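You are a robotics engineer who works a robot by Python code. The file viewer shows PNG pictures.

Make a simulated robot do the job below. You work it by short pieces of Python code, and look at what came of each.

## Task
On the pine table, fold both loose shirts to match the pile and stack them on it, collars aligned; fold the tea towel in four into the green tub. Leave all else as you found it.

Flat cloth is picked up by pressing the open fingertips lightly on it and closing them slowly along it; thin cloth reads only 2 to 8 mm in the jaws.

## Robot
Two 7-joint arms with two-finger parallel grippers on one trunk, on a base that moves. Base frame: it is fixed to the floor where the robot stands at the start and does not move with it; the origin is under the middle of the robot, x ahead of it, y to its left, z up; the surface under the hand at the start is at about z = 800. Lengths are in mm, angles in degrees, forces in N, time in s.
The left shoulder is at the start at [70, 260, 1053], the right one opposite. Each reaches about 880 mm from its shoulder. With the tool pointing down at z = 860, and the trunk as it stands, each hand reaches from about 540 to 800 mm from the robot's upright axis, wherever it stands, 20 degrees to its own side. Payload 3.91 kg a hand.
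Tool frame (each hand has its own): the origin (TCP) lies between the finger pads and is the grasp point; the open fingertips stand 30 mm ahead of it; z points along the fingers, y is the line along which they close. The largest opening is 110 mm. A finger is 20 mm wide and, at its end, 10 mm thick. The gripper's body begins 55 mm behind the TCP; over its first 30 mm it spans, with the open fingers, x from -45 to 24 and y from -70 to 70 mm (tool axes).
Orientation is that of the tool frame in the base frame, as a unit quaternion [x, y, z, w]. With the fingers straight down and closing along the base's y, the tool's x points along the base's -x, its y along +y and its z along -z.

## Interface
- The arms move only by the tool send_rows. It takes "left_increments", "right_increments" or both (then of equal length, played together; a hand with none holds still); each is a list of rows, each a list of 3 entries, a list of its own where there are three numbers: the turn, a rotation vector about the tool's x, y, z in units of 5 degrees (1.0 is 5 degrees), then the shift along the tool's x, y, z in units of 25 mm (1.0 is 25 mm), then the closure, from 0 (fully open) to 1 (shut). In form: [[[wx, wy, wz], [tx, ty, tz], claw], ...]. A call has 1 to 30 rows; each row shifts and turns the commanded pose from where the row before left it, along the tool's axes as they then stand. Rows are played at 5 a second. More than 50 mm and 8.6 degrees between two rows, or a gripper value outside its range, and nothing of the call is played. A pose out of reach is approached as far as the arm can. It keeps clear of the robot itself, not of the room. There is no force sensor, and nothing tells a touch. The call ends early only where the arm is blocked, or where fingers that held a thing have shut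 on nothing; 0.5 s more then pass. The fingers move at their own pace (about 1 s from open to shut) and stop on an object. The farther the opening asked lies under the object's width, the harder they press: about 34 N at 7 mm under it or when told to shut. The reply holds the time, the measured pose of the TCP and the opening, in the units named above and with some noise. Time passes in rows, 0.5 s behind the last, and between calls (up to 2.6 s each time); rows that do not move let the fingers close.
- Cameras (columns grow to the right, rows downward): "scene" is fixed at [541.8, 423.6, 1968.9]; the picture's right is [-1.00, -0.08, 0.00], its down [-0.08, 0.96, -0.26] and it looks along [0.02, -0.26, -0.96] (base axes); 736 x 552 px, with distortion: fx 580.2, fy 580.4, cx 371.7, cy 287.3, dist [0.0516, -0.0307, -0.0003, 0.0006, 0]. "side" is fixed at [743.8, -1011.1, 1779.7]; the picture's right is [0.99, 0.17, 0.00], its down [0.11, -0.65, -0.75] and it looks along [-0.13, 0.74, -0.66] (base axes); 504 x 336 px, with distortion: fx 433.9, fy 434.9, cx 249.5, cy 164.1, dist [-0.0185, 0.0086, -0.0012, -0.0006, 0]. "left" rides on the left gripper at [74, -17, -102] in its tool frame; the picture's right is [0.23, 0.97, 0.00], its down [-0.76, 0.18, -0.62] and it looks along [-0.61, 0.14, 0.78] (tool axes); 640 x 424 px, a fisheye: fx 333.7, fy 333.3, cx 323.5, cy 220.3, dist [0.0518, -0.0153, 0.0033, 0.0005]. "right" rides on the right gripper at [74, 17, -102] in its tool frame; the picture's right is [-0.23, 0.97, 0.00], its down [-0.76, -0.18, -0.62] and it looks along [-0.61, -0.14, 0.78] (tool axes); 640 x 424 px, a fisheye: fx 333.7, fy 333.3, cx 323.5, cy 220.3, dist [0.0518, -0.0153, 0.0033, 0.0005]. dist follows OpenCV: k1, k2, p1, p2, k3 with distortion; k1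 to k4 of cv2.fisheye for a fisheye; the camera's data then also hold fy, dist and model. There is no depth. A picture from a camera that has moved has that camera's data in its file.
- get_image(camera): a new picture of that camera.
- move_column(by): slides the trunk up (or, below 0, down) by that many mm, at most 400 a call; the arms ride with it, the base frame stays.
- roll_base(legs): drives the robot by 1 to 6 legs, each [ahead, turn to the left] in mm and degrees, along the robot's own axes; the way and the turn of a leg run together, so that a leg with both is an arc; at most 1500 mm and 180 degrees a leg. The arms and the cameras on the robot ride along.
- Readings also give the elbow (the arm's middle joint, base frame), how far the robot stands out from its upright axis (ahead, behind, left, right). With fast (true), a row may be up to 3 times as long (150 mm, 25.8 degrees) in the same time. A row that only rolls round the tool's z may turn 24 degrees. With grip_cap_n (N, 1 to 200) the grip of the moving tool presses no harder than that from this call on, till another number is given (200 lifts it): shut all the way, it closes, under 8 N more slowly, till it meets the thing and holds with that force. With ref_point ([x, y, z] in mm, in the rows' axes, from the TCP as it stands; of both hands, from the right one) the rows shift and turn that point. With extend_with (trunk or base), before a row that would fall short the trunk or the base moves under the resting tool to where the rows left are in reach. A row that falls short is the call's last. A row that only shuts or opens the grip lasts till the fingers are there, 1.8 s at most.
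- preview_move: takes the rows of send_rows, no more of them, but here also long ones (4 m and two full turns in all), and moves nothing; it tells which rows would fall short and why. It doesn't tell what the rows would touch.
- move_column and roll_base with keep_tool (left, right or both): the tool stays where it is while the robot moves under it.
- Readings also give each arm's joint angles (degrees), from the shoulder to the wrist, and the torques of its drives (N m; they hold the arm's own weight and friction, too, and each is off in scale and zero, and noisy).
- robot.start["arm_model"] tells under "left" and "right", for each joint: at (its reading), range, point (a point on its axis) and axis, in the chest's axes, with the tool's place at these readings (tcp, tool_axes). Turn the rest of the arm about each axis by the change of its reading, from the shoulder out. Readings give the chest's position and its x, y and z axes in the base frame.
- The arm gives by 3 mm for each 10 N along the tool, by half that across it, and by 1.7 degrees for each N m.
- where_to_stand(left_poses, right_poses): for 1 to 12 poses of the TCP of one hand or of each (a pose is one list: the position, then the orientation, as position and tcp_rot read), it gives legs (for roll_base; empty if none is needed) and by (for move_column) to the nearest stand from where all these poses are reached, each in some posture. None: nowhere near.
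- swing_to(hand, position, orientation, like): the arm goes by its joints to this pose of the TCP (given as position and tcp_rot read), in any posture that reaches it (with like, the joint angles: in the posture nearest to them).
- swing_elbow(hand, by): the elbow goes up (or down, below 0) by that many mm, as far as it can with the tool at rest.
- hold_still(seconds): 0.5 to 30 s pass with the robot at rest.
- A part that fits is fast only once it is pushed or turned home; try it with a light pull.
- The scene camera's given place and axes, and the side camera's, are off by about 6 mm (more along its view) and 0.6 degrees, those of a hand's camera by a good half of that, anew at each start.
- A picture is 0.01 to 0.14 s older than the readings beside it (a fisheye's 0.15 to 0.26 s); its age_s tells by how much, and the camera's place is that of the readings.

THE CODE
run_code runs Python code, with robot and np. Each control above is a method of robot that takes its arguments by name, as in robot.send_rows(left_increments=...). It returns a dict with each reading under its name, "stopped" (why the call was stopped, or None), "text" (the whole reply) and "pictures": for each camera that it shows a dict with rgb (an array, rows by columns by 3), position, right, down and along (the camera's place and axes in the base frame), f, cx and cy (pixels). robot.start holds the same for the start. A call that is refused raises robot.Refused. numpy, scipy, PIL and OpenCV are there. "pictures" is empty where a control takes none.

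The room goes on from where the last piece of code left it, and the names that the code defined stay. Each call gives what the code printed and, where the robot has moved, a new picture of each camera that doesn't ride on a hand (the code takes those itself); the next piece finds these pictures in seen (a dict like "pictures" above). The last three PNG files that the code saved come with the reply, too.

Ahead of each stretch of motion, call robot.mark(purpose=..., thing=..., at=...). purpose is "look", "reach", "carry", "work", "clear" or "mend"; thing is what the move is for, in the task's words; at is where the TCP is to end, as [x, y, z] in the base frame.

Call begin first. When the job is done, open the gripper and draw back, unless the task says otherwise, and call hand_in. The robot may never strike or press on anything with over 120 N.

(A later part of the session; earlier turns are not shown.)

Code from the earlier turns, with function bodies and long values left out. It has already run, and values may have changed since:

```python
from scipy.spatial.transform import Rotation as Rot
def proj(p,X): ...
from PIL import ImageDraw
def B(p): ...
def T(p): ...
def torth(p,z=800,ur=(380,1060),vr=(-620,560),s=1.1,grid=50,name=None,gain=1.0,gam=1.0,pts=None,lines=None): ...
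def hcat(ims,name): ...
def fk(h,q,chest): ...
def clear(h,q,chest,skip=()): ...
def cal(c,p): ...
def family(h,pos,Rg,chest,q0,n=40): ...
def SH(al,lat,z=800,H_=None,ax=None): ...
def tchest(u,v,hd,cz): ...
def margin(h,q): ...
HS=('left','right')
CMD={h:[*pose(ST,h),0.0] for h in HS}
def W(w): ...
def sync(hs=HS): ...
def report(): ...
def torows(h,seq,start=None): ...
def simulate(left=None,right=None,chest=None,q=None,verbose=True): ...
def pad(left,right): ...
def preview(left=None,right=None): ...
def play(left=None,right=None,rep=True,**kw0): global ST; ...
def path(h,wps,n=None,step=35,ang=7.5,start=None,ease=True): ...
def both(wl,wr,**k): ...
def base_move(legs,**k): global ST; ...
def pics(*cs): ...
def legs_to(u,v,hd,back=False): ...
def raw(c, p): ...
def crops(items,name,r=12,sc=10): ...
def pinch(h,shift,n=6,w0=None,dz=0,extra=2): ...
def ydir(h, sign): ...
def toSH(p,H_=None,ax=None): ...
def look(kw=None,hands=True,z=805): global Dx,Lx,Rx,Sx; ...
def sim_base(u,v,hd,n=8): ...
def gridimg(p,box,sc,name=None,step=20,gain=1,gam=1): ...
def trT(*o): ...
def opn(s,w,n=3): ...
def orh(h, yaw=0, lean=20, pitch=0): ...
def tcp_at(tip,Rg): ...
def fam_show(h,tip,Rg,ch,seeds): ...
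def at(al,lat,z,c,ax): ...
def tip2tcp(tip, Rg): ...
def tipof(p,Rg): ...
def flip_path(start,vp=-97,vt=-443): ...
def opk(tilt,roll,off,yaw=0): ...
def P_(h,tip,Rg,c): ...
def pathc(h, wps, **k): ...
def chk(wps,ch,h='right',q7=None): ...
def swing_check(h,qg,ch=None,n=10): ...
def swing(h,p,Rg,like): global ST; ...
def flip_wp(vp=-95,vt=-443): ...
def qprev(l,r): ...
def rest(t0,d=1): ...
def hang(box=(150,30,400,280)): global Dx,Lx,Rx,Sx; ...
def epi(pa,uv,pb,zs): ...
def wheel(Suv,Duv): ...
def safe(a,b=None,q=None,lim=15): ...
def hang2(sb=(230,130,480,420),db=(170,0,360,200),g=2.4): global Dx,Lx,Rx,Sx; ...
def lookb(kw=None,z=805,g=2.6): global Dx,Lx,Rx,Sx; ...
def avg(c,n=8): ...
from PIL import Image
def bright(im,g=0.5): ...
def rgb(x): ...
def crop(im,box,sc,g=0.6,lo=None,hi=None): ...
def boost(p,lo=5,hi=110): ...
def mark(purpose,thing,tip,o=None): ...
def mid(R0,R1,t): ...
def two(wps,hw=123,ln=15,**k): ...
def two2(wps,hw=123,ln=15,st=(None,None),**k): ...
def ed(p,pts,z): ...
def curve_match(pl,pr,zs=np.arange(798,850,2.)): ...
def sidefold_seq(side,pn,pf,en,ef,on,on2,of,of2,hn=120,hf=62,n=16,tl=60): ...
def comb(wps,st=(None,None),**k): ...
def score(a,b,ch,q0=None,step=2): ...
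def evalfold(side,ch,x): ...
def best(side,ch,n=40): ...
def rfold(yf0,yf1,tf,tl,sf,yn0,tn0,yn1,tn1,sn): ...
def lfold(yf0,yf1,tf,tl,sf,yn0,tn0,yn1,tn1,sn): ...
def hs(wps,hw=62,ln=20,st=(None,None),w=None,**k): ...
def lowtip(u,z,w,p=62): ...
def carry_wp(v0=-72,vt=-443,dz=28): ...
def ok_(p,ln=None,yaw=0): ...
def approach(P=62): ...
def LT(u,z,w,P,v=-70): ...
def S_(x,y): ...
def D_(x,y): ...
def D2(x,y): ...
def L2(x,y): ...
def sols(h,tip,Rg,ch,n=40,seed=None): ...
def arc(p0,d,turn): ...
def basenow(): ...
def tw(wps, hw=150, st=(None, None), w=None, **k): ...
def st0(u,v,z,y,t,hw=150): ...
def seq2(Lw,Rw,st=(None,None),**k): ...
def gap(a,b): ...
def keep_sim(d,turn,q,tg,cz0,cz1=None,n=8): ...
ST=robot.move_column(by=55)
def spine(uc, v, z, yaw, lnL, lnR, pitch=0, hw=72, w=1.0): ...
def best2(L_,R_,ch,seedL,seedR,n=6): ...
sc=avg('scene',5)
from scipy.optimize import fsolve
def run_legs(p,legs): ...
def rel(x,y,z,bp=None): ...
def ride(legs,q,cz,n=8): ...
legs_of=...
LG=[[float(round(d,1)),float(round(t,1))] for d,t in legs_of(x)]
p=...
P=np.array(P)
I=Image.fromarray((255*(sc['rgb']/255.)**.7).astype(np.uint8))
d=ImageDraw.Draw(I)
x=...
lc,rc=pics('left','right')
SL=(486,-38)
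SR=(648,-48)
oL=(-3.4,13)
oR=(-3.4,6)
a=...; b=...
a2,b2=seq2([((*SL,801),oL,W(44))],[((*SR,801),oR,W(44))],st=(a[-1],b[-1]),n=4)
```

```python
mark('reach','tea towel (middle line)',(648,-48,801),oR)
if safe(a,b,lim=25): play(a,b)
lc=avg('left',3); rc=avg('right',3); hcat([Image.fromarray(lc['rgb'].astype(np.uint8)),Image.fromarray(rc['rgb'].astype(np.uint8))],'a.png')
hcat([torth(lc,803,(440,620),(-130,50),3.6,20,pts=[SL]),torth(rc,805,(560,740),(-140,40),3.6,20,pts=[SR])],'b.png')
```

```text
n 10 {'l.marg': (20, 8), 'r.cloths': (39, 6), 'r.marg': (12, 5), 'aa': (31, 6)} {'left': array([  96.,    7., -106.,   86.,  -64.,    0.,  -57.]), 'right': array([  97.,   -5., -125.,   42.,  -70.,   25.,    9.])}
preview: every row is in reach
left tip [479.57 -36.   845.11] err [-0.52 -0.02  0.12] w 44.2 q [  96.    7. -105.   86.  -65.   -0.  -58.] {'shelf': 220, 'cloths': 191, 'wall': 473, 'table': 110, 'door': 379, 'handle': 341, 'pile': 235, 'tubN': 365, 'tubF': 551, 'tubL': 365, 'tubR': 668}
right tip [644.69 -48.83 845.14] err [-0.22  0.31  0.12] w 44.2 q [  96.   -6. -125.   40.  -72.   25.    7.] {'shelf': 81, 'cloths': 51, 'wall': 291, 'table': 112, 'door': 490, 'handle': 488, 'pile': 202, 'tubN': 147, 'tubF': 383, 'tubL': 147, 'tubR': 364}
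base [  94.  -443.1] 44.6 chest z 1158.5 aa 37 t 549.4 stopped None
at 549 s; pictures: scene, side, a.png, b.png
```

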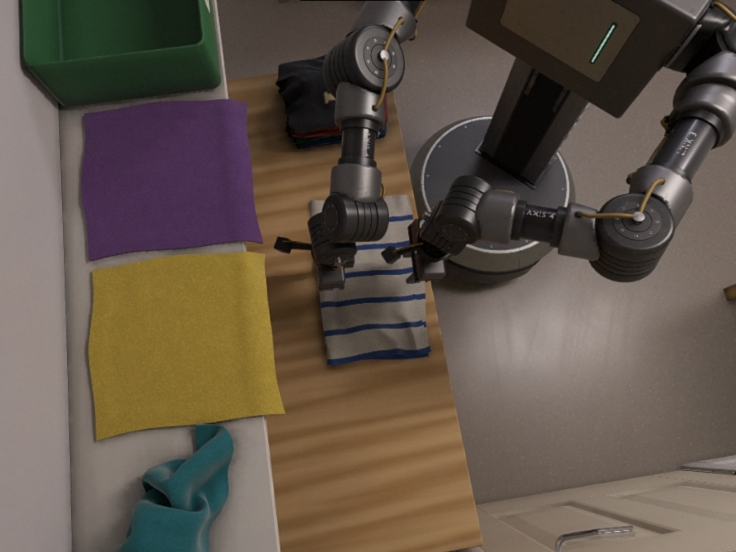

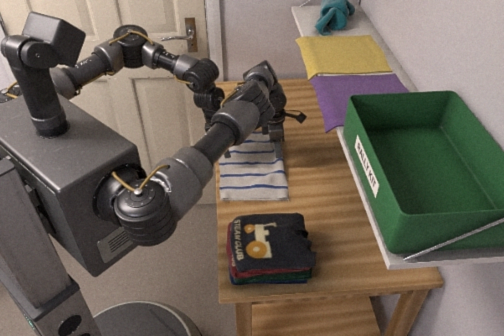

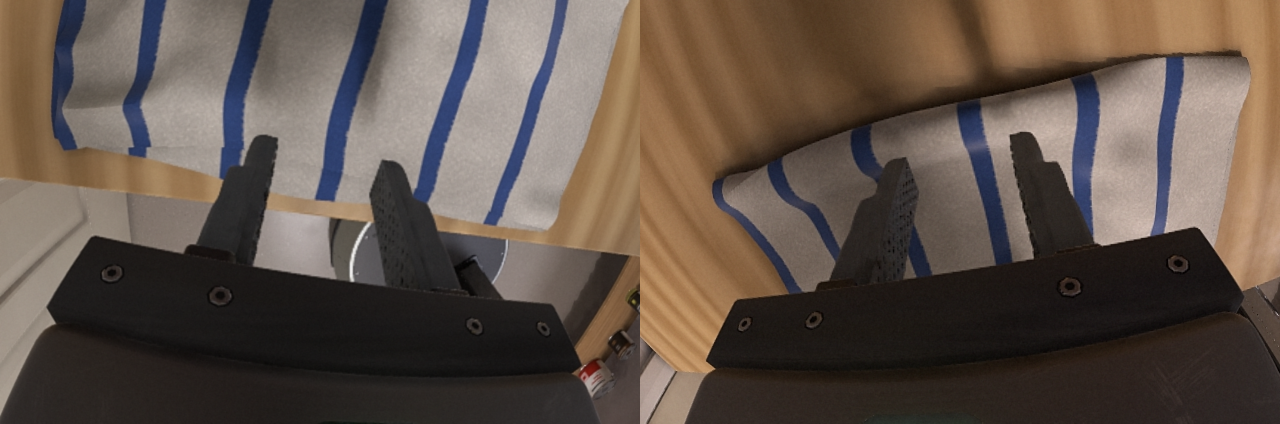

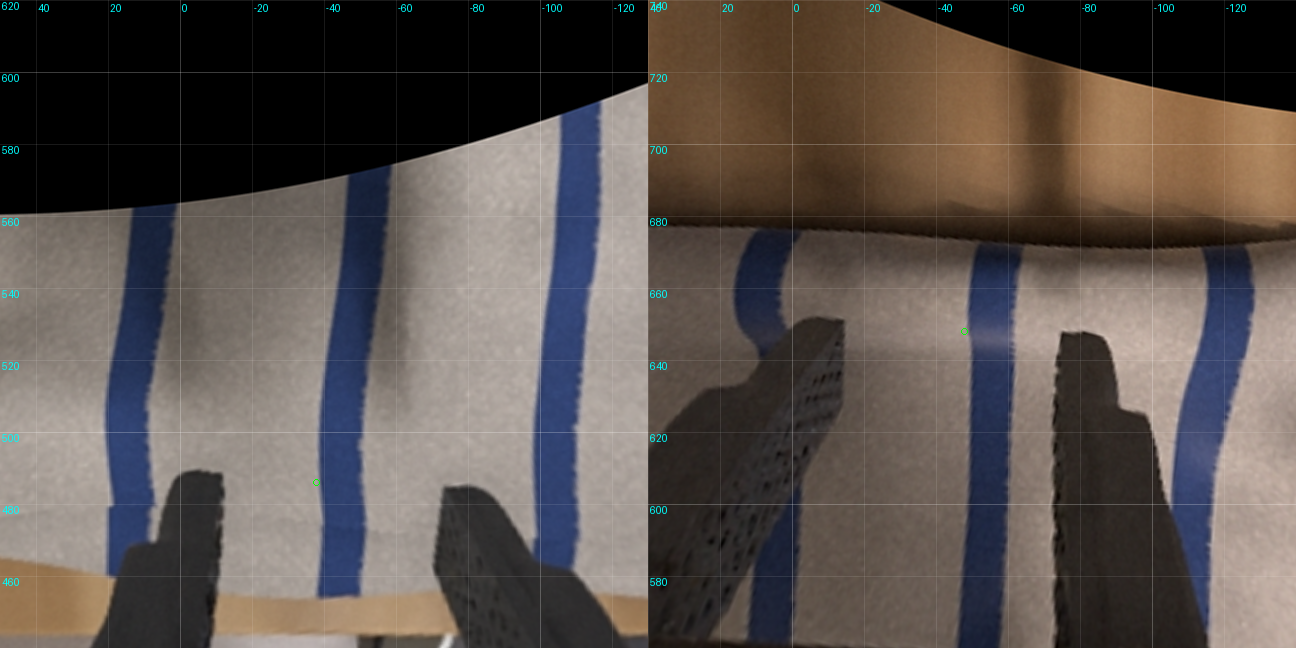

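```python
SL=(484,-39); SR=(644,-48.5)
a,b=seq2([((*SL,812),oL,W(44)),((*SL,801),oL,W(44))],[((*SR,812),oR,W(44)),((*SR,801),oR,W(44))],n=6)
def closing(s,w0,n=8): return [s]+[(s[0],s[1],W(w0+(8-w0)*i/n) if i<n else 1.0) for i in range(1,n+1)]+[(s[0],s[1],1.0)]*2
a+=closing(a[-1],44); b+=closing(b[-1],44)
mark('reach','tea towel (middle line)',(*SR,801),oR)
if safe(a,b,lim=25): play(a,b)
lc,rc,sc,sd=pics('left','right','scene','side'); hcat([Image.fromarray(bright(lc['rgb'],1.0)) if False else Image.fromarray(lc['rgb']),Image.fromarray(rc['rgb'])],'a.png')
hcat([torth(sc,802,(420,760),(-300,220),1.6,50),gridimg(sd,(190,80,320,220),4.4)],'b.png')
```

```text
n 17 {'l.marg': (19, 0), 'r.marg': (13, 0), 'aa': (31, 3)} {'left': array([  91.,    5., -107.,   83.,  -62.,   -3.,  -60.]), 'right': array([  92.,   -7., -126.,   38.,  -68.,   23.,    7.])}
preview: every row is in reach
left tip [484.38 -39.42 802.51] err [ 0.29 -0.48  1.52] w 2.3 q [  91.    5. -108.   83.  -61.   -3.  -60.] {'shelf': 236, 'cloths': 210, 'wall': 469, 'table': 68, 'door': 386, 'handle': 339, 'pile': 230, 'tubN': 369, 'tubF': 557, 'tubL': 369, 'tubR': 668}
right tip [642.98 -48.65 802.81] err [-1.09 -0.24  1.82] w 2.1 q [  92.   -7. -126.   38.  -68.   22.    8.] {'shelf': 100, 'cloths': 71, 'wall': 293, 'table': 70, 'door': 491, 'handle': 492, 'pile': 176, 'tubN': 151, 'tubF': 399, 'tubL': 151, 'tubR': 366}
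base [  93.97 -443.2 ] 44.6 chest z 1162.3 aa 30 t 555.3 stopped None
at 555 s; pictures: scene, side, a.png, b.png
```

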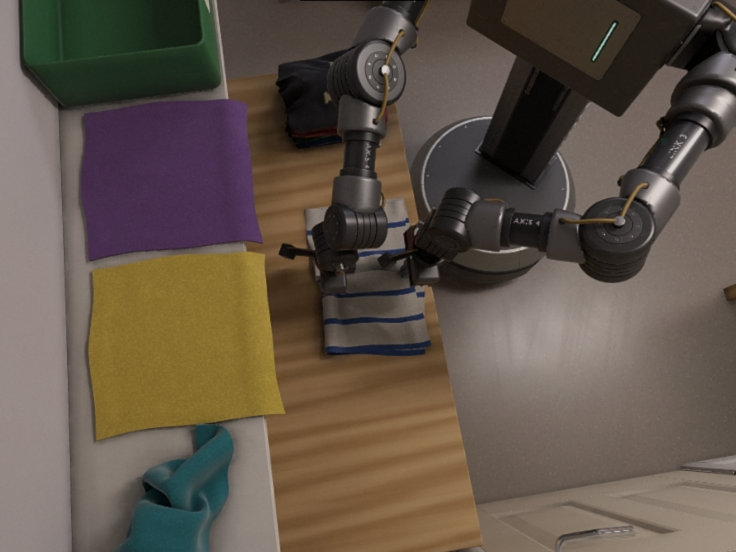

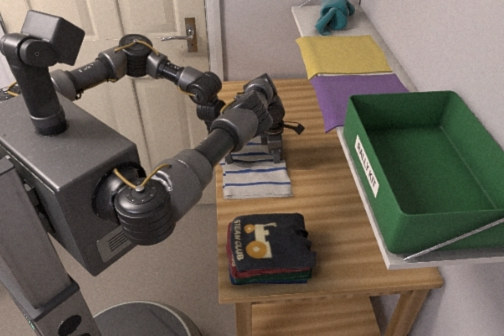

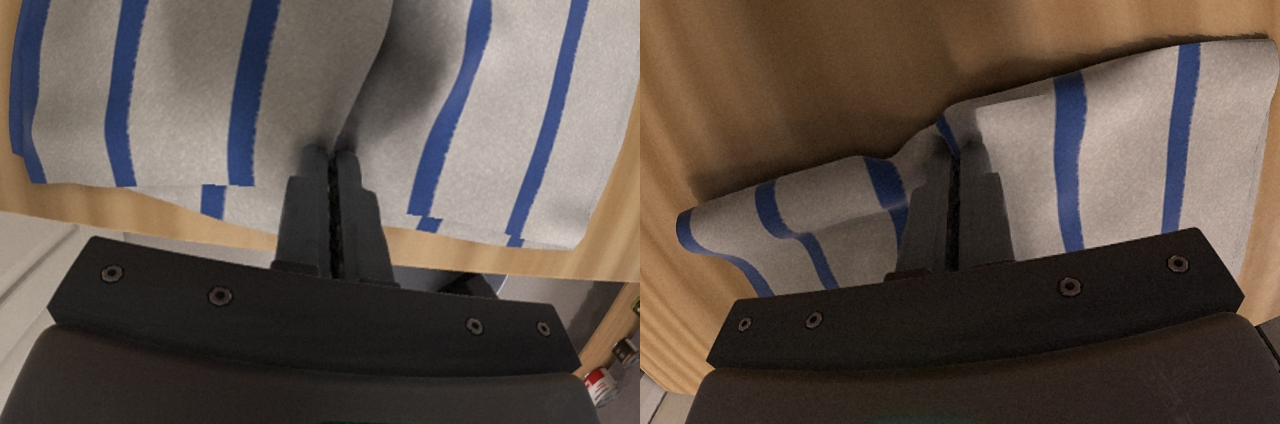

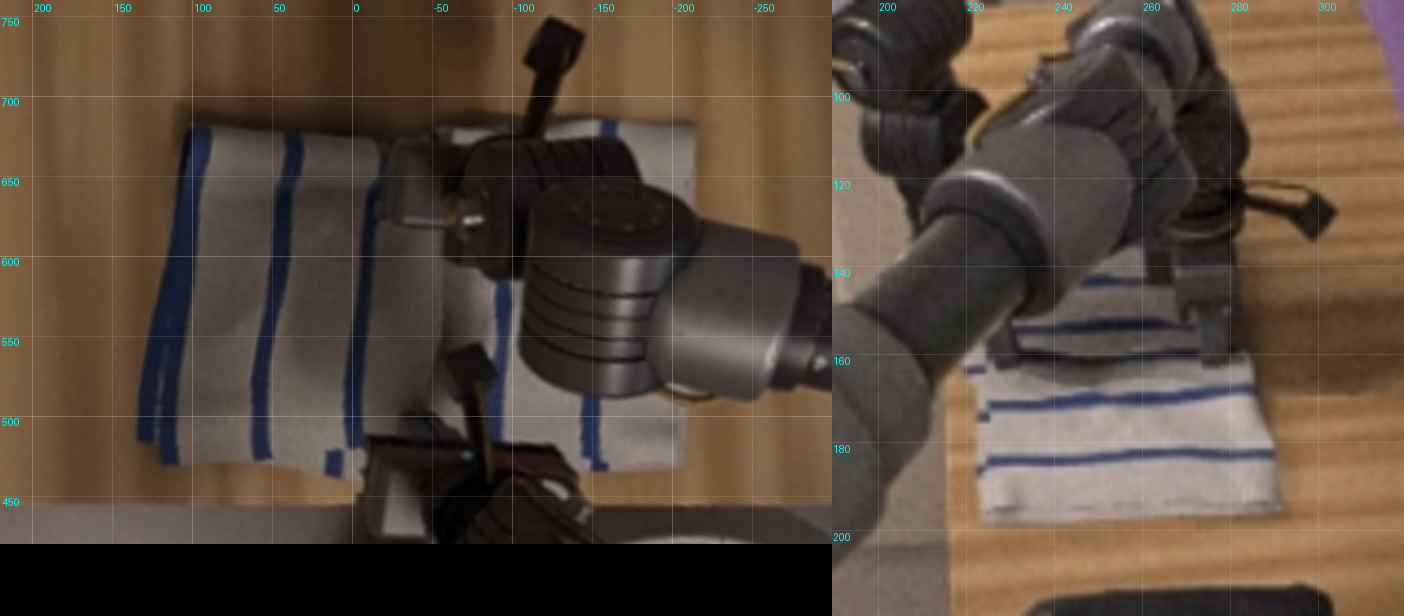

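```python
s=CMD['left']
a=[(s[0],s[1],W(w)) for w in (10,16,22,28,34,40,46,46)]
a+=path('left',[((482,-39,812),(-3.4,11),W(46)),((472,-38.5,822),(-3.4,8),W(46))],start=a[-1],n=4)
mark('mend','tea towel (middle line, both layers)',(465,-38.5,800),(-3.4,7))
if safe(a,None,lim=25): play(a,None)
lc=avg('left',4); sc,sd=pics('scene','side')
Image.fromarray((255*(lc['rgb']/255.)**.8).astype(np.uint8)).resize((1280,848),Image.BICUBIC).save('a.png')
torth(lc,803,(430,560),(-230,160),3.4,20,'b.png',gam=.8)
```

```text
n 12 {'l.marg': (18, 11), 'aa': (22, 10)} {'left': array([  94.,    3., -108.,   81.,  -66.,    3.,  -59.])}
preview: every row is in reach
left tip [471.6  -38.54 822.19] err [-0.43  0.02  0.2 ] w 45.8 q [  94.    4. -107.   82.  -66.    2.  -59.] {'shelf': 228, 'cloths': 201, 'wall': 468, 'table': 89, 'door': 393, 'handle': 351, 'pile': 231, 'tubN': 359, 'tubF': 552, 'tubL': 359, 'tubR': 662}
right tip [643.88 -48.6  802.69] err [-0.26 -0.23  1.72] w 2.1 q [  92.   -7. -126.   38.  -68.   22.    8.] {'shelf': 99, 'cloths': 71, 'wall': 293, 'table': 70, 'door': 490, 'handle': 492, 'pile': 176, 'tubN': 150, 'tubF': 399, 'tubL': 150, 'tubR': 365}
base [  93.97 -443.2 ] 44.6 chest z 1162.3 aa 22 t 564.2 stopped None
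at 564 s; pictures: scene, side, a.png, b.png
```

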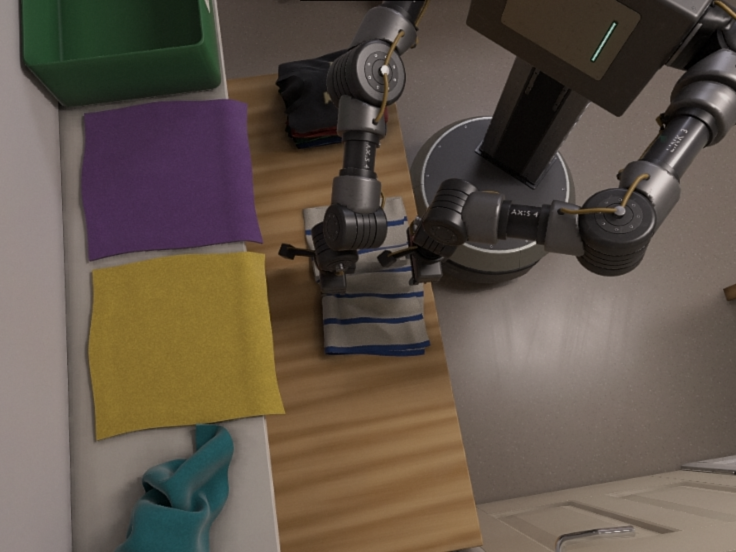

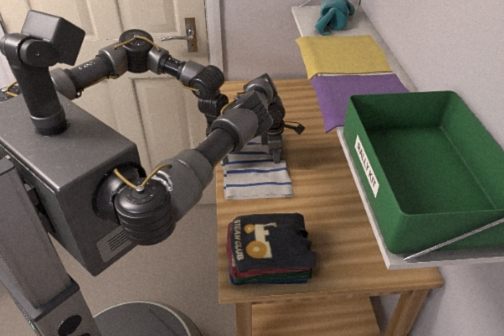

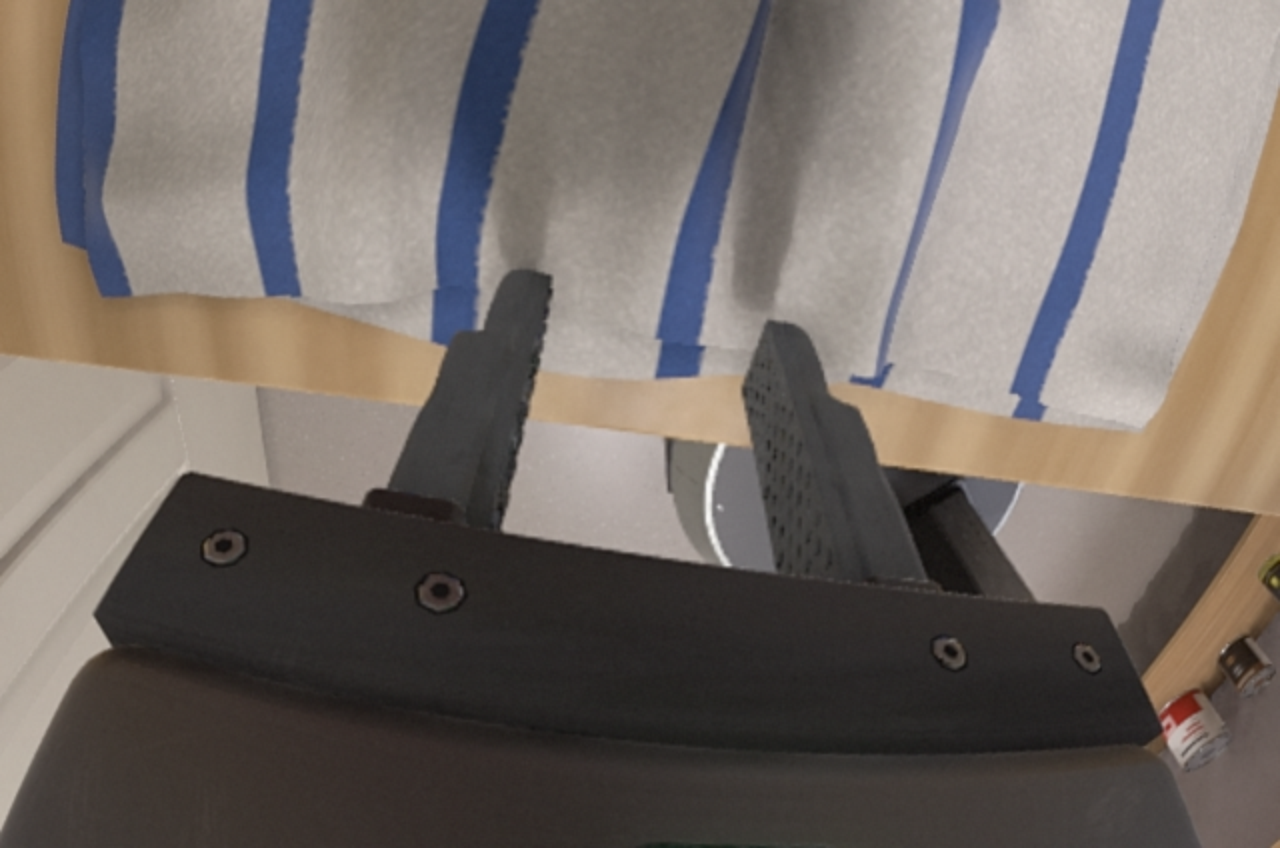

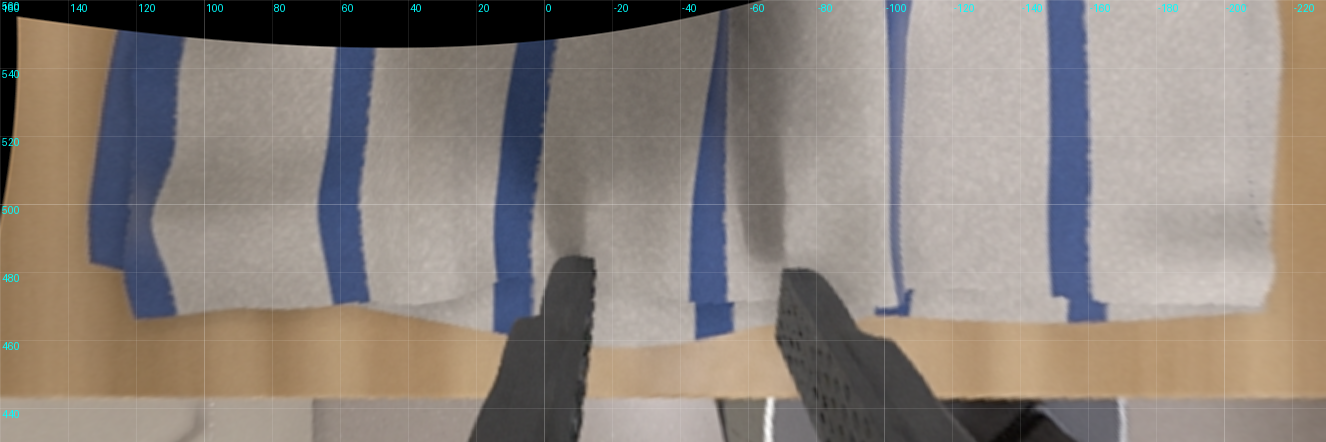

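```python
oL=(-3.4,8.5)
a=path('left',[((462,-43,810),oL,W(36)),((461.5,-43,800),oL,W(36))],n=5); a+=[a[-1]]
s=a[-1]; n=8
for i in range(1,n+1):
    w_=36+(4-36)*i/n; sh=max(0,(i-1.0))/n*16       # the fingers start a little later than the arm
    a.append((s[0]+B([-0.06*sh,-sh,0]),s[1],W(w_) if i<n else 1.0))
a+=[(s[0]+B([-1,-16,0]),s[1],1.0)]*3
mark('mend','tea towel (middle line, both layers)',(461,-59,800),oL)
if safe(a,None,lim=25): play(a,None)
lc=avg('left',4); sc,sd=pics('scene','side')
Image.fromarray((255*(lc['rgb']/255.)**.8).astype(np.uint8)).resize((1280,848),Image.BICUBIC).save('a.png')
hcat([torth(sc,802,(420,760),(-300,220),1.6,50),gridimg(sd,(200,120,300,210),6.5)],'b.png')
```

```text
n 17 {'l.marg': (18, 0), 'aa': (27, 0)} {'left': array([  92.,    4., -108.,   86.,  -66.,   -2.,  -56.])}
preview: every row is in reach
left tip [461.59 -57.56 801.64] err [1.   1.34 1.65] w 2.6 q [  92.    4. -108.   86.  -66.   -2.  -56.] {'shelf': 248, 'cloths': 222, 'wall': 479, 'table': 68, 'door': 393, 'handle': 346, 'pile': 212, 'tubN': 361, 'tubF': 558, 'tubL': 361, 'tubR': 652}
right tip [643.67 -48.61 802.69] err [-0.46 -0.19  1.72] w 2.1 q [  92.   -7. -126.   38.  -68.   22.    8.] {'shelf': 99, 'cloths': 71, 'wall': 293, 'table': 70, 'door': 490, 'handle': 492, 'pile': 176, 'tubN': 151, 'tubF': 399, 'tubL': 151, 'tubR': 365}
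base [  94.  -443.1] 44.6 chest z 1162.3 aa 39 t 567.9 stopped None
at 568 s; pictures: scene, side, a.png, b.png
```

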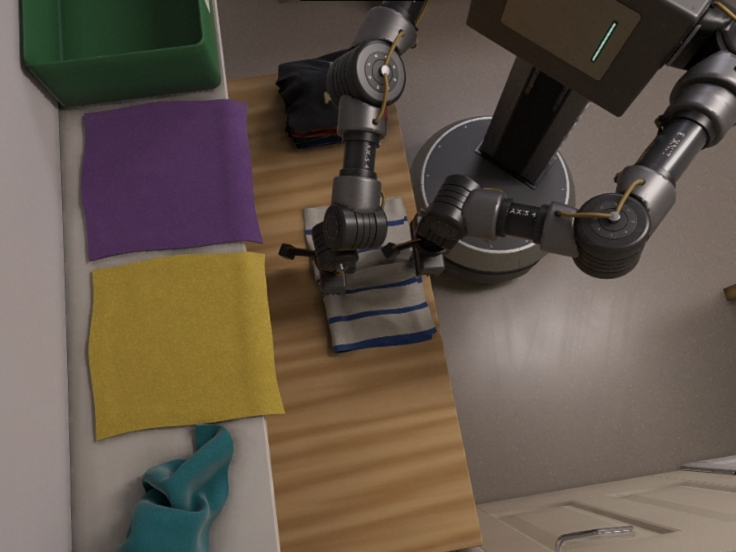

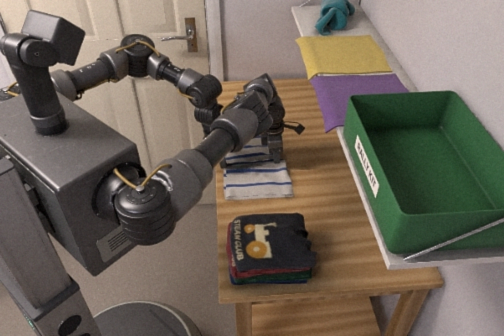

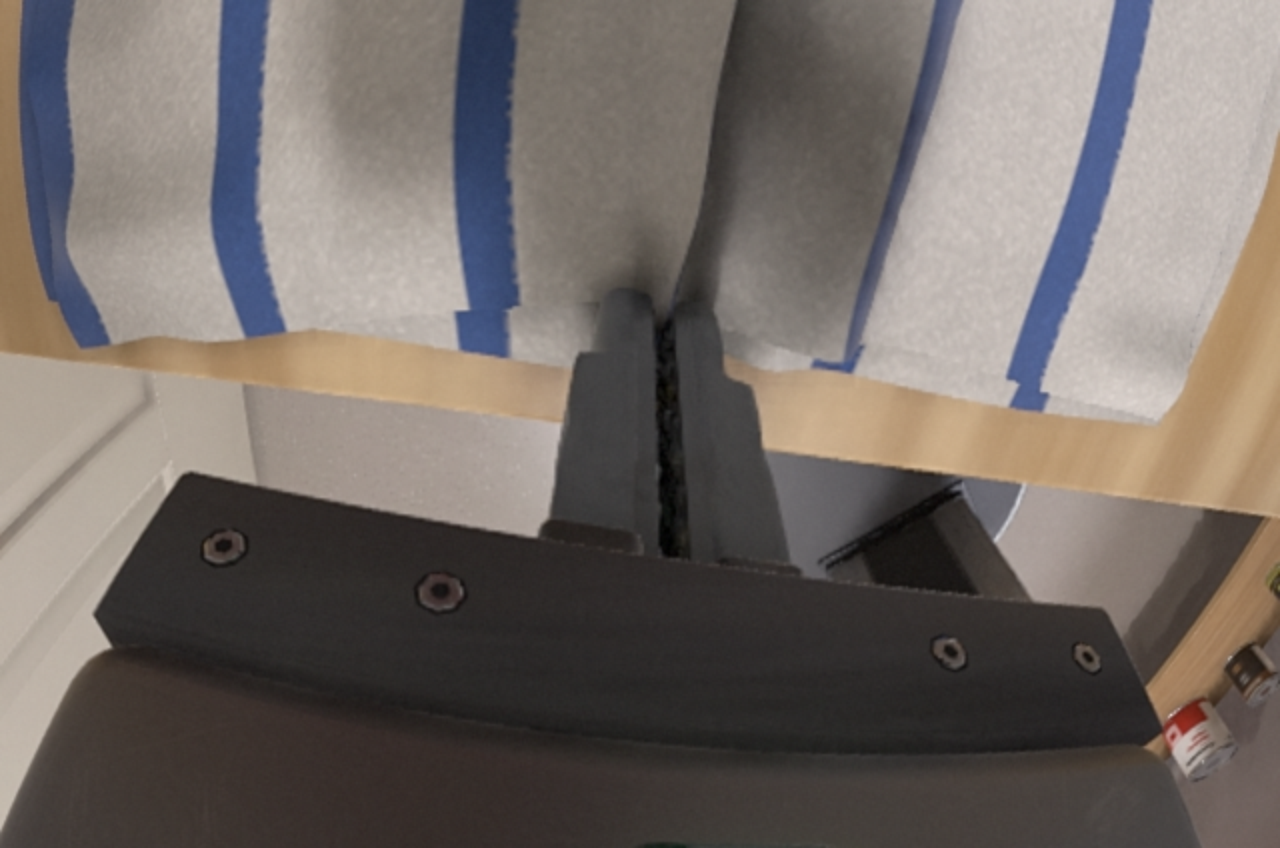

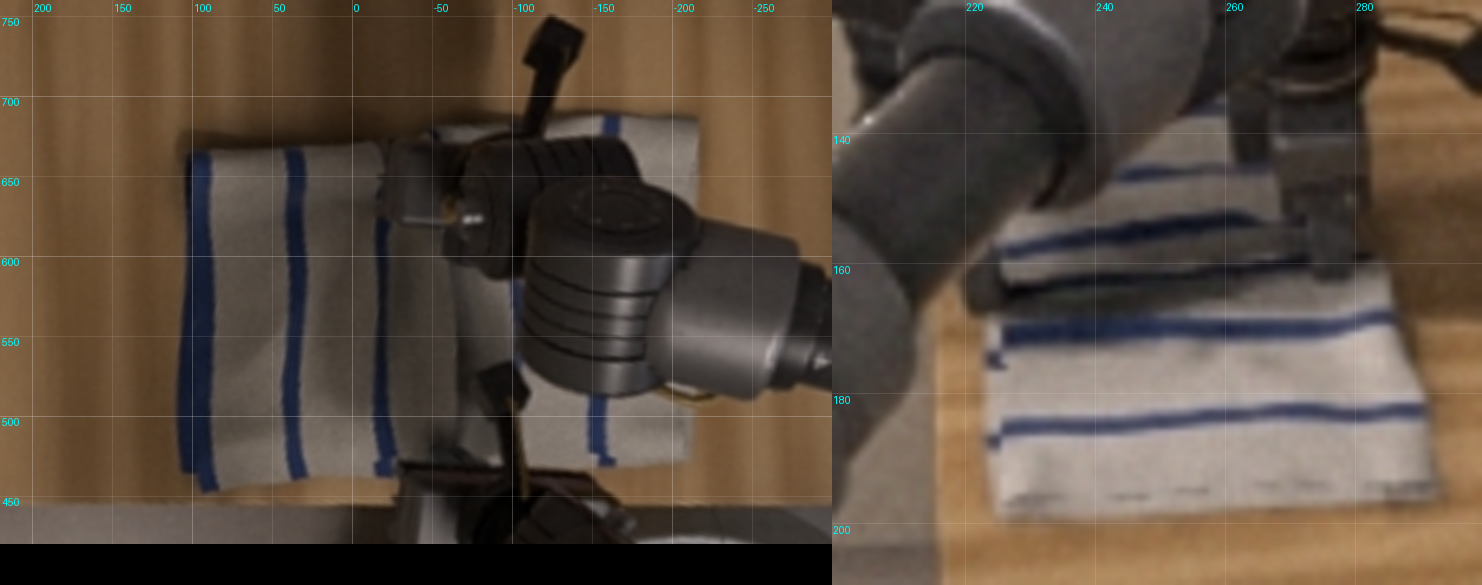

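```python
Z180=Rot.from_euler('z',180,degrees=True).as_matrix()
def sp(uc,v,z,yaw,lnL,lnR,pitch=0,hw=91.2,w=None):
    d=np.array([-np.sin(np.radians(yaw)),np.cos(np.radians(yaw)),0]); C=np.array([uc,v,z])
    return (C+hw*d,orh('left',yaw,lnL,pitch)@Z180,w),(C-hw*d,orh('right',yaw,lnR,pitch),w)
def sp2(wps,st=(None,None),**k):
    P=[sp(*w) if not isinstance(w,dict) else sp(**w) for w in wps]
    a=pathc('left',[p[0] for p in P],start=st[0],**k); b=pathc('right',[p[1] for p in P],start=st[1],**k); k['n']=max(len(a),len(b))
    return pad(pathc('left',[p[0] for p in P],start=st[0],**k),pathc('right',[p[1] for p in P],start=st[1],**k))
def ctr(s): return T(s[0]+30*s[1][:,2])
def gapc(a,b): return np.round([np.linalg.norm(ctr(x)-ctr(y)) for x,y in zip(a,b)],1)
print(ctr(CMD['left']),ctr(CMD['right']))
L_,R_=sp(562,-46,801,86.6,8.5,-6); print(np.degrees(Rot.from_matrix(L_[1].T@CMD['left'][1]).magnitude()),np.degrees(Rot.from_matrix(R_[1].T@CMD['right'][1]).magnitude()))
a,b=sp2([(560,-49,830,87,9,-6),(552,-50,890,84,10,-5)],step=16)
print(gapc(a,b))
a2,b2=sp2([(535,-50,970,72,10,-2,5),(520,-45,1030,55,9,4,14),(512,-35,1070,44.6,9,6,22)],st=(a[-1],b[-1]),step=22)
print(gapc(a2,b2)); simulate(a+a2,b+b2)
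mark('work','tea towel (second fold)',R_[0]+[0,0,90],R_[1])
if safe(a,b,lim=20): play(a,b)
lc,rc,sc,sd=pics('left','right','scene','side'); hcat([Image.fromarray((255*(lc['rgb']/255.)**.8).astype(np.uint8)),Image.fromarray((255*(rc['rgb']/255.)**.8).astype(np.uint8))],'a.png')
hcat([gridimg(sc,(280,180,460,380),3,gam=.7),gridimg(sd,(200,110,300,210),6)],'b.png')
```

```text
[470.37 -59.59 801.48] [653.93 -49.09 802.05]
2.1238927251278695e-14 4.053799649128474e-16
[182.8 182.1 182.3 182.6 182.7 182.6 182.4]
[183.  183.3 183.1 182.6 182.1 181.7 182.  182.7 182.8 182.7 182.4]
n 18 {'l.marg': (10, 12), 'r.shelf': (42, 9), 'r.cloths': (14, 9), 'r.marg': (2, 13), 'aa': (41, 0)} {'left': array([ 121.,   19., -101.,  100.,  -71.,    8.,  -97.]), 'right': array([116.,  18., -93.,  98., -82.,   4.,  80.])}
n 7 {'l.marg': (14, 6), 'r.cloths': (42, 6), 'r.marg': (8, 6), 'aa': (41, 0)} {'left': array([ 100.,    9., -103.,   92.,  -70.,    4.,  -56.]), 'right': array([ 101.,   -2., -119.,   49.,  -76.,   22.,   12.])}
preview: every row is in reach
left tip [452.11 -38.88 888.44] err [0.72 0.53 0.16] w 2.6 q [ 100.    9. -103.   92.  -70.    4.  -56.] {'shelf': 224, 'cloths': 195, 'wall': 491, 'table': 154, 'door': 373, 'handle': 348, 'pile': 246, 'tubN': 362, 'tubF': 557, 'tubL': 362, 'tubR': 668}
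right tip [633.84 -58.76 889.34] err [-0.16 -0.12  0.11] w 2.1 q [ 101.   -2. -118.   50.  -76.   21.   12.] {'shelf': 58, 'cloths': 41, 'wall': 302, 'table': 157, 'door': 500, 'handle': 493, 'pile': 218, 'tubN': 127, 'tubF': 371, 'tubL': 127, 'tubR': 351}
base [  93.97 -443.2 ] 44.6 chest z 1162.3 aa 48 t 569.8 stopped None
at 570 s; pictures: scene, side, a.png, b.png
```

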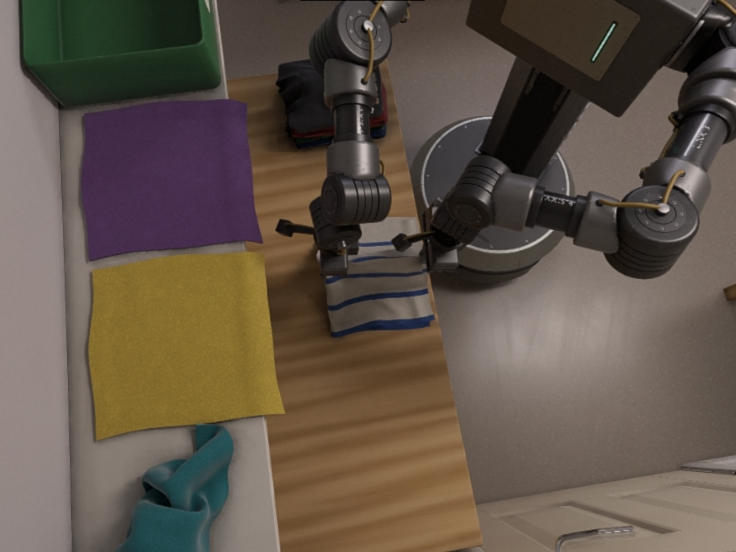

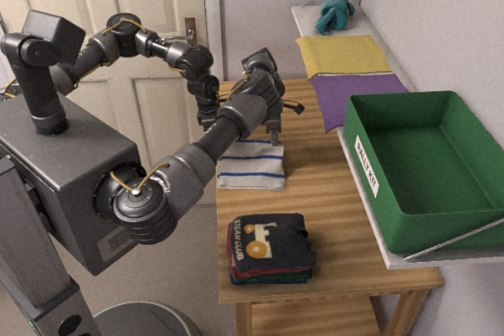

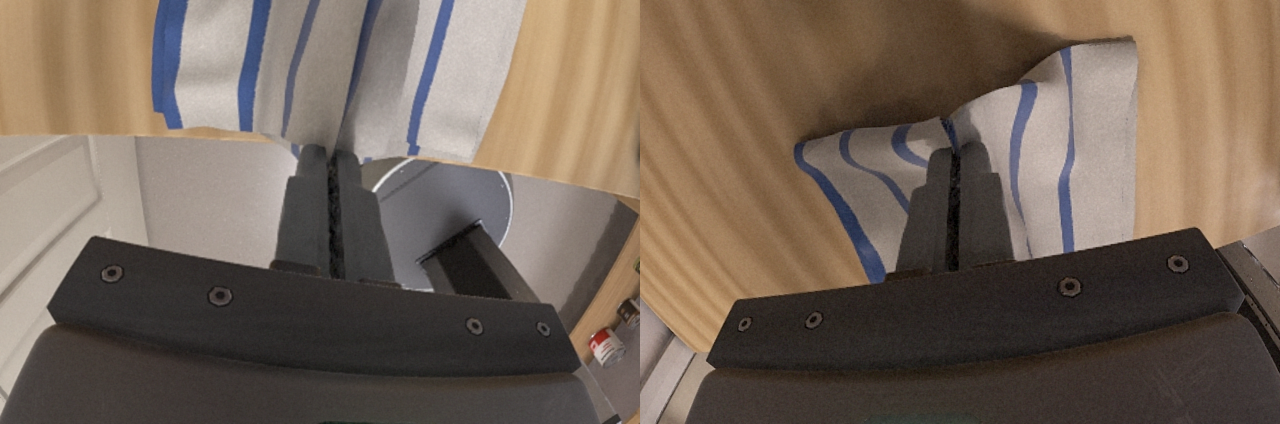

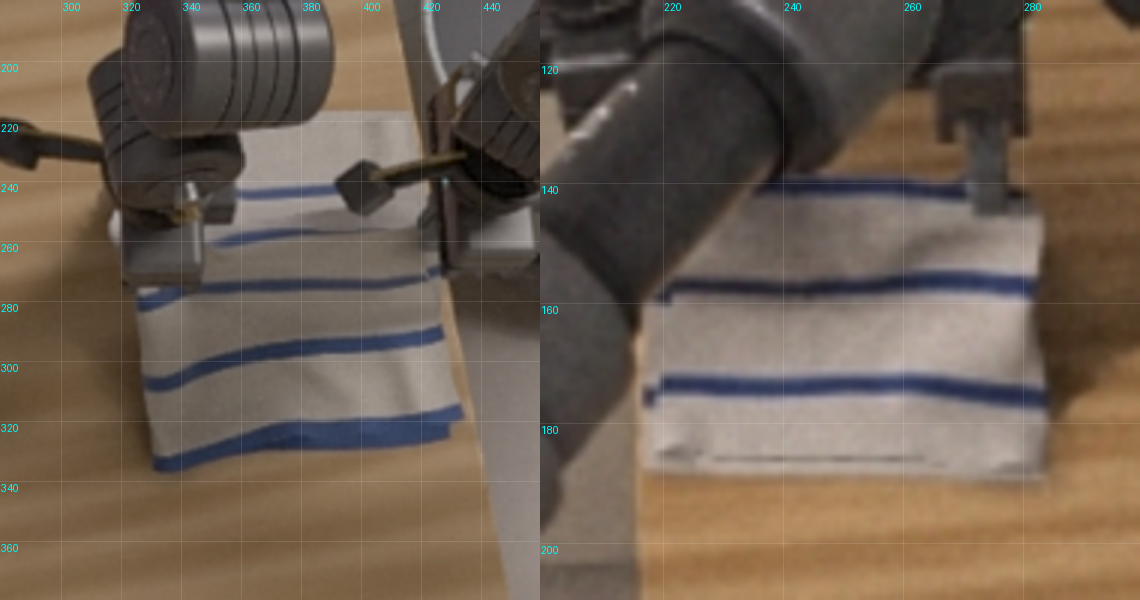

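```python
a,b=sp2([(530,-45,945,79,11,-3,10),(515,-32,1005,64,10,2,24),(520,-20,1065,44.6,9,6,36)],step=22)
print(gapc(a,b)); q=simulate(a,b)
cz=ST['chest position'][2]; print(ST['trunk travel left (down, up)'])
for dz in (0,130,260):
    ch=tchest(*basenow(),cz+dz); print(dz,{h:{k:v for k,v in clear(h,q[h],ch).items() if v<80} for h in HS})
for turn in (-47.6,-50):
    bp=ride([[0,turn]],q,cz+260,14); ch=tchest(*bp,cz+260)
    tips={h:(lambda r:T(r[2]+30*r[3][:,2]))(fk(h,q[h],ch)) for h in HS}; print(tips)
    st=tuple((lambda r:(r[2],r[3],1.0))(fk(h,q[h],ch)) for h in HS)
    for vt in (-500,):
        A_,B_=sp2([(740,vt,1420,0,9,7,44),(850,vt,1435,0,9,8,50),(945,vt,1380,0,9,9,50),(960,vt,1320,0,9,9,46),(905,vt,1245,0,9,9,34),(852,vt,1188,0,9,9,21)],st=st,step=25)
        simulate(A_,B_,chest=ch,q=q)
```

```text
[183.1 183.6 183.7 183.3 183.6 184.2 182.7 181.5 181.4 181.8 182.4]
n 11 {'l.marg': (7, 5), 'r.shelf': (52, 1), 'r.cloths': (24, 2), 'r.tubN': (53, 6), 'r.marg': (3, 10), 'aa': (51, 0)} {'left': array([ 119.,   21., -101.,  110.,  -70.,  -11.,  -93.]), 'right': array([114.,  19., -93., 108., -81., -13.,  87.])}
[-669.0, 271.0]
0 {'left': {}, 'right': {'tubN': 76}}
130 {'left': {}, 'right': {}}
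260 {'left': {}, 'right': {}}
ride {} rightmost [ 482. -898. 1570.] end [  94. -443.   -3.]
{'left': array([ 700.66, -383.39, 1325.12]), 'right': array([ 691.35, -565.55, 1325.12])}
n 27 {'l.tubN': (-4, 26), 'l.tubL': (34, 26), 'l.marg': (11, 3), 'r.tubN': (0, 26), 'r.tubR': (43, 26), 'r.marg': (3, 0)} {'left': array([ 100.,    1., -110.,   45.,  -62.,   10., -129.]), 'right': array([  96.,    4., -100.,   40.,  -66.,    7.,   34.])}
ride {} rightmost [ 466. -914. 1570.] end [  94. -443.   -5.]
{'left': array([ 702.63, -408.84, 1325.12]), 'right': array([ 685.7 , -590.45, 1325.12])}
n 27 {'l.tubN': (-3, 26), 'l.tubL': (34, 26), 'l.marg': (10, 4), 'r.tubN': (0, 26), 'r.tubR': (43, 26), 'r.marg': (4, 0)} {'left': array([ 100.,    6., -109.,   52.,  -62.,    8., -126.]), 'right': array([ 95.,  -3., -98.,  27., -68.,   9.,  26.])}
at 570 s; pictures: none, as the robot has not moved
```

```python
a,b=sp2([(528,-45,945,79,11,-3,12),(515,-32,1005,64,10,3,28),(522,-18,1060,44.6,9,8,42)],step=22)
print(gapc(a,b))
mark('work','tea towel (second fold)',ctr(b[-1]),b[-1][1])
if safe(a,b,lim=20): play(a,b)
lc,rc,sc,sd=pics('left','right','scene','side'); hcat([Image.fromarray((255*(lc['rgb']/255.)**.8).astype(np.uint8)),Image.fromarray((255*(rc['rgb']/255.)**.8).astype(np.uint8))],'a.png')
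hcat([gridimg(sc,(300,160,500,360),3,gam=.7),gridimg(sd,(180,50,320,190),4.4)],'b.png')
```

```text
[183.  183.5 183.6 183.  183.  183.5 182.4 181.4 181.3 181.8 182.4]
n 11 {'l.marg': (6, 5), 'r.cloths': (26, 2), 'r.tubN': (43, 6), 'r.marg': (6, 10)} {'left': array([ 118.,   21., -102.,  114.,  -70.,  -19.,  -90.]), 'right': array([113.,  21., -94., 113., -78., -21.,  89.])}
preview: every row is in reach
left tip [ 452.62   54.85 1059.3 ] err [0.86 0.04 0.38] w 2.6 q [ 123.   19. -110.  114.  -63.  -17.  -89.] {'shelf': 303, 'cloths': 273, 'wall': 573, 'table': 275, 'door': 367, 'handle': 401, 'pile': 374, 'tubN': 394, 'tubF': 612, 'tubL': 394, 'tubR': 689}
right tip [ 593.76  -89.21 1059.34] err [0.03 0.14 0.32] w 2.1 q [ 119.   20. -103.  114.  -70.  -18.   91.] {'shelf': 151, 'cloths': 121, 'wall': 330, 'table': 269, 'door': 599, 'handle': 574, 'pile': 231, 'tubN': 96, 'tubF': 328, 'tubL': 124, 'tubR': 236}
base [  94.  -443.1] 44.6 chest z 1158.7 aa 79 t 572.7 stopped None
at 573 s; pictures: scene, side, a.png, b.png
```

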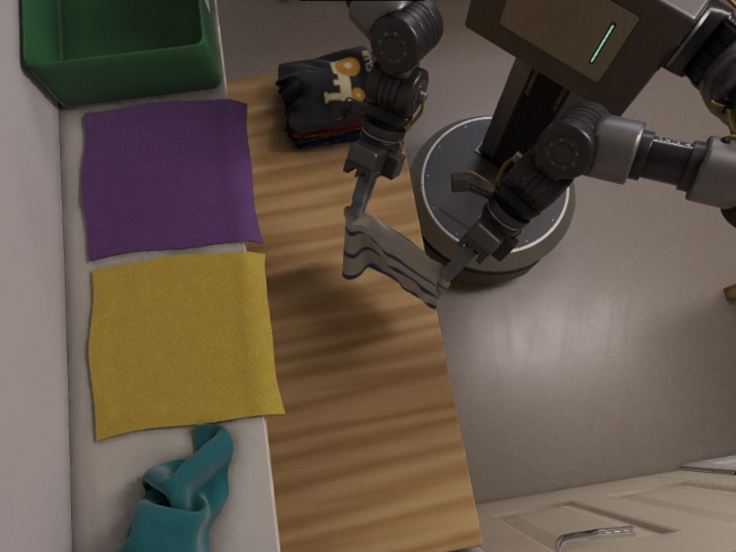

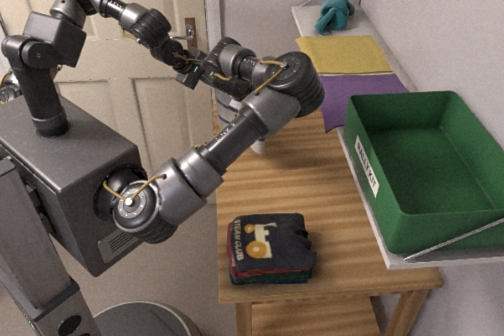

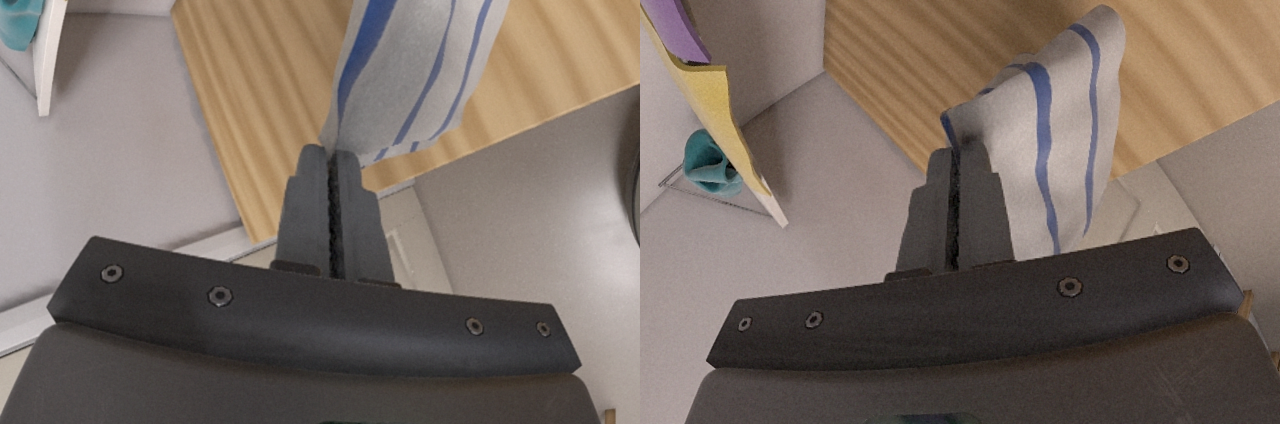

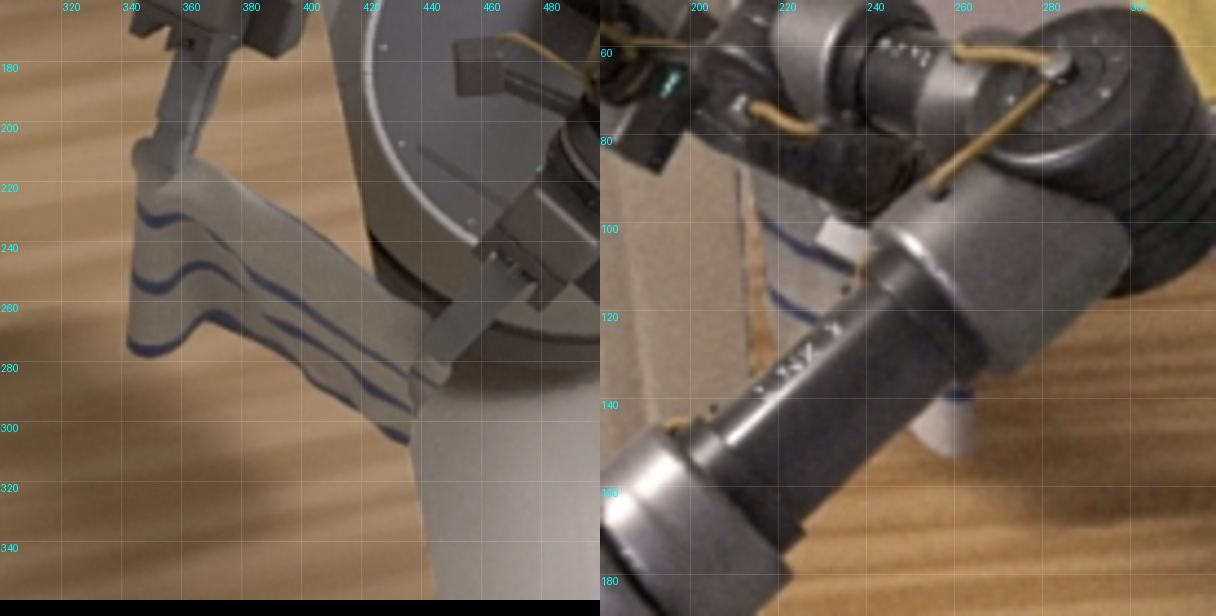

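```python
q={h:np.array(ST[h+'_joint angles']) for h in HS}; cz=ST['chest position'][2]; up=min(262,ST['trunk travel left (down, up)'][1]-6); print(up)
print([ (dz,min(min(clear(h,q[h],tchest(*basenow(),cz+dz)).values()) for h in HS)) for dz in (0,80,160,up)])
for turn in (-46,-48.5,-51):
    bp=ride([[8,turn]],q,cz+up,14); ch=tchest(*bp,cz+up)
    for lnL,lnR in [(9,0),(9,4),(6,8)]:
        print(turn,lnL,lnR,[best2(*[(x[0],x[1]) for x in sp(u,-500,z,0,lnL,lnR,p)],ch,[100,5,-110,50,-55,10,-125],[100,5,-110,40,-60,10,35],n=4)[:4] for u,z,p in [(955,1320,48),(900,1240,36),(850,1190,22)]])
```

```text
262
[(0, 94), (80, 142), (160, 176), (262, 242)]
ride {} rightmost [ 485. -889. 1595.] end [ 101. -440.   -1.]
-46 9 0 [(20, 28, 50, array([ 103.,   -3., -102.,   37.,  -51.,   -7., -141.])), (24, 28, 50, array([  98.,    1.,  -97.,   46.,  -60.,   -9., -136.])), (21, 24, 50, array([  99.,   -2., -107.,   46.,  -63.,    7., -129.]))]
-46 9 4 [(20, 30, 57, array([ 102.,   -3.,  -99.,   36.,  -52.,   -9., -143.])), (24, 30, 56, array([  99.,    1.,  -99.,   46.,  -59.,   -8., -135.])), (21, 27, 55, array([ 102.,   -2., -114.,   48.,  -58.,   12., -124.]))]
-46 6 8 [(18, 30, 57, array([ 103.,   -5., -101.,   33.,  -53.,   -9., -142.])), (21, 30, 55, array([ 100.,   -2., -102.,   44.,  -60.,   -7., -133.])), (18, 28, 54, array([ 102.,   -5., -115.,   45.,  -61.,   12., -124.]))]
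ride {} rightmost [ 469. -905. 1595.] end [ 101. -440.   -4.]
-48.5 9 0 [(26, 21, 50, array([ 105.,    3., -105.,   45.,  -51.,   -8., -135.])), (28, 25, 50, array([ 104.,    5., -111.,   55.,  -54.,   -2., -124.])), (23, 13, 50, array([ 101.,    3., -110.,   53.,  -61.,    7., -123.]))]
-48.5 9 4 [(26, 24, 57, array([ 102.,    3.,  -98.,   44.,  -53.,  -13., -141.])), (27, 27, 56, array([ 104.,    4., -113.,   56.,  -53.,   -1., -123.])), (19, 16, 55, array([ 107.,    1., -128.,   59.,  -47.,   17., -111.]))]
-48.5 6 8 [(24, 27, 57, array([ 103.,    1., -100.,   41.,  -55.,  -13., -139.])), (24, 29, 55, array([ 106.,    1., -118.,   54.,  -53.,    1., -119.])), (23, 25, 54, array([ 103.,    0., -117.,   52.,  -59.,   11., -119.]))]
ride {} rightmost [ 452. -921. 1595.] end [ 101. -441.   -6.]
-51 9 0 [(30, 16, 50, array([ 104.,    8., -102.,   51.,  -53.,  -13., -135.])), (24, 20, 50, array([ 109.,    7., -123.,   63.,  -46.,    2., -114.])), (28, 16, 50, array([ 104.,    7., -117.,   61.,  -56.,    9., -116.]))]
-51 9 4 [(30, 17, 57, array([ 107.,    7., -109.,   52.,  -50.,   -9., -130.])), (30, 22, 56, array([ 105.,    9., -113.,   61.,  -53.,   -4., -121.])), (20, 19, 55, array([ 100.,    8., -106.,   58.,  -64.,    3., -123.]))]
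-51 6 8 [(29, 20, 57, array([ 104.,    6., -101.,   48.,  -55.,  -15., -135.])), (28, 25, 55, array([ 105.,    7., -113.,   58.,  -56.,   -4., -120.])), (27, 22, 54, array([ 105.,    5., -120.,   59.,  -57.,   10., -115.]))]
at 573 s; pictures: none, as the robot has not moved
```

```python
mark('carry','tea towel to the green tub',(700,-565,1322),b[-1][1])
ST=robot.move_column(by=262); sync(); print(ST['stopped'],ST['chest position'])
if ST['stopped'] is None: base_move([[6.,-48.]])
lc,rc,sc,sd=pics('left','right','scene','side'); hcat([Image.fromarray((255*(lc['rgb']/255.)**.8).astype(np.uint8)),Image.fromarray((255*(rc['rgb']/255.)**.8).astype(np.uint8))],'a.png')
hcat([gridimg(sc,(180,0,400,140),3,gam=.7),gridimg(sd,(250,60,420,240),4.4)],'b.png')
print(ctr(CMD['left']),ctr(CMD['right']))
```

```text
None [195.2, -407.3, 1420.3]
left tip [ 709.38 -380.55 1320.51] err [0. 0. 0.] w 2.6 q [ 123.   20. -110.  114.  -63.  -17.  -89.] {'shelf': 215, 'cloths': 218, 'wall': 317, 'table': 528, 'door': 553, 'handle': 690, 'pile': 416, 'tubN': 125, 'tubF': 336, 'tubL': 139, 'tubR': 319}
right tip [ 694.76 -582.03 1320.63] err [0. 0. 0.] w 2.1 q [ 119.   20. -103.  114.  -70.  -18.   91.] {'shelf': 219, 'cloths': 332, 'wall': 335, 'table': 530, 'door': 1052, 'handle': 1062, 'pile': 419, 'tubN': 133, 'tubF': 349, 'tubL': 281, 'tubR': 171}
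base [  92.61 -443.27] -3.8 chest z 1420.3 aa 81 t 579.6 stopped None
[ 707.62 -390.33 1321.67] [ 694.5  -572.08 1321.63]
at 580 s; pictures: scene, side, a.png, b.png
```

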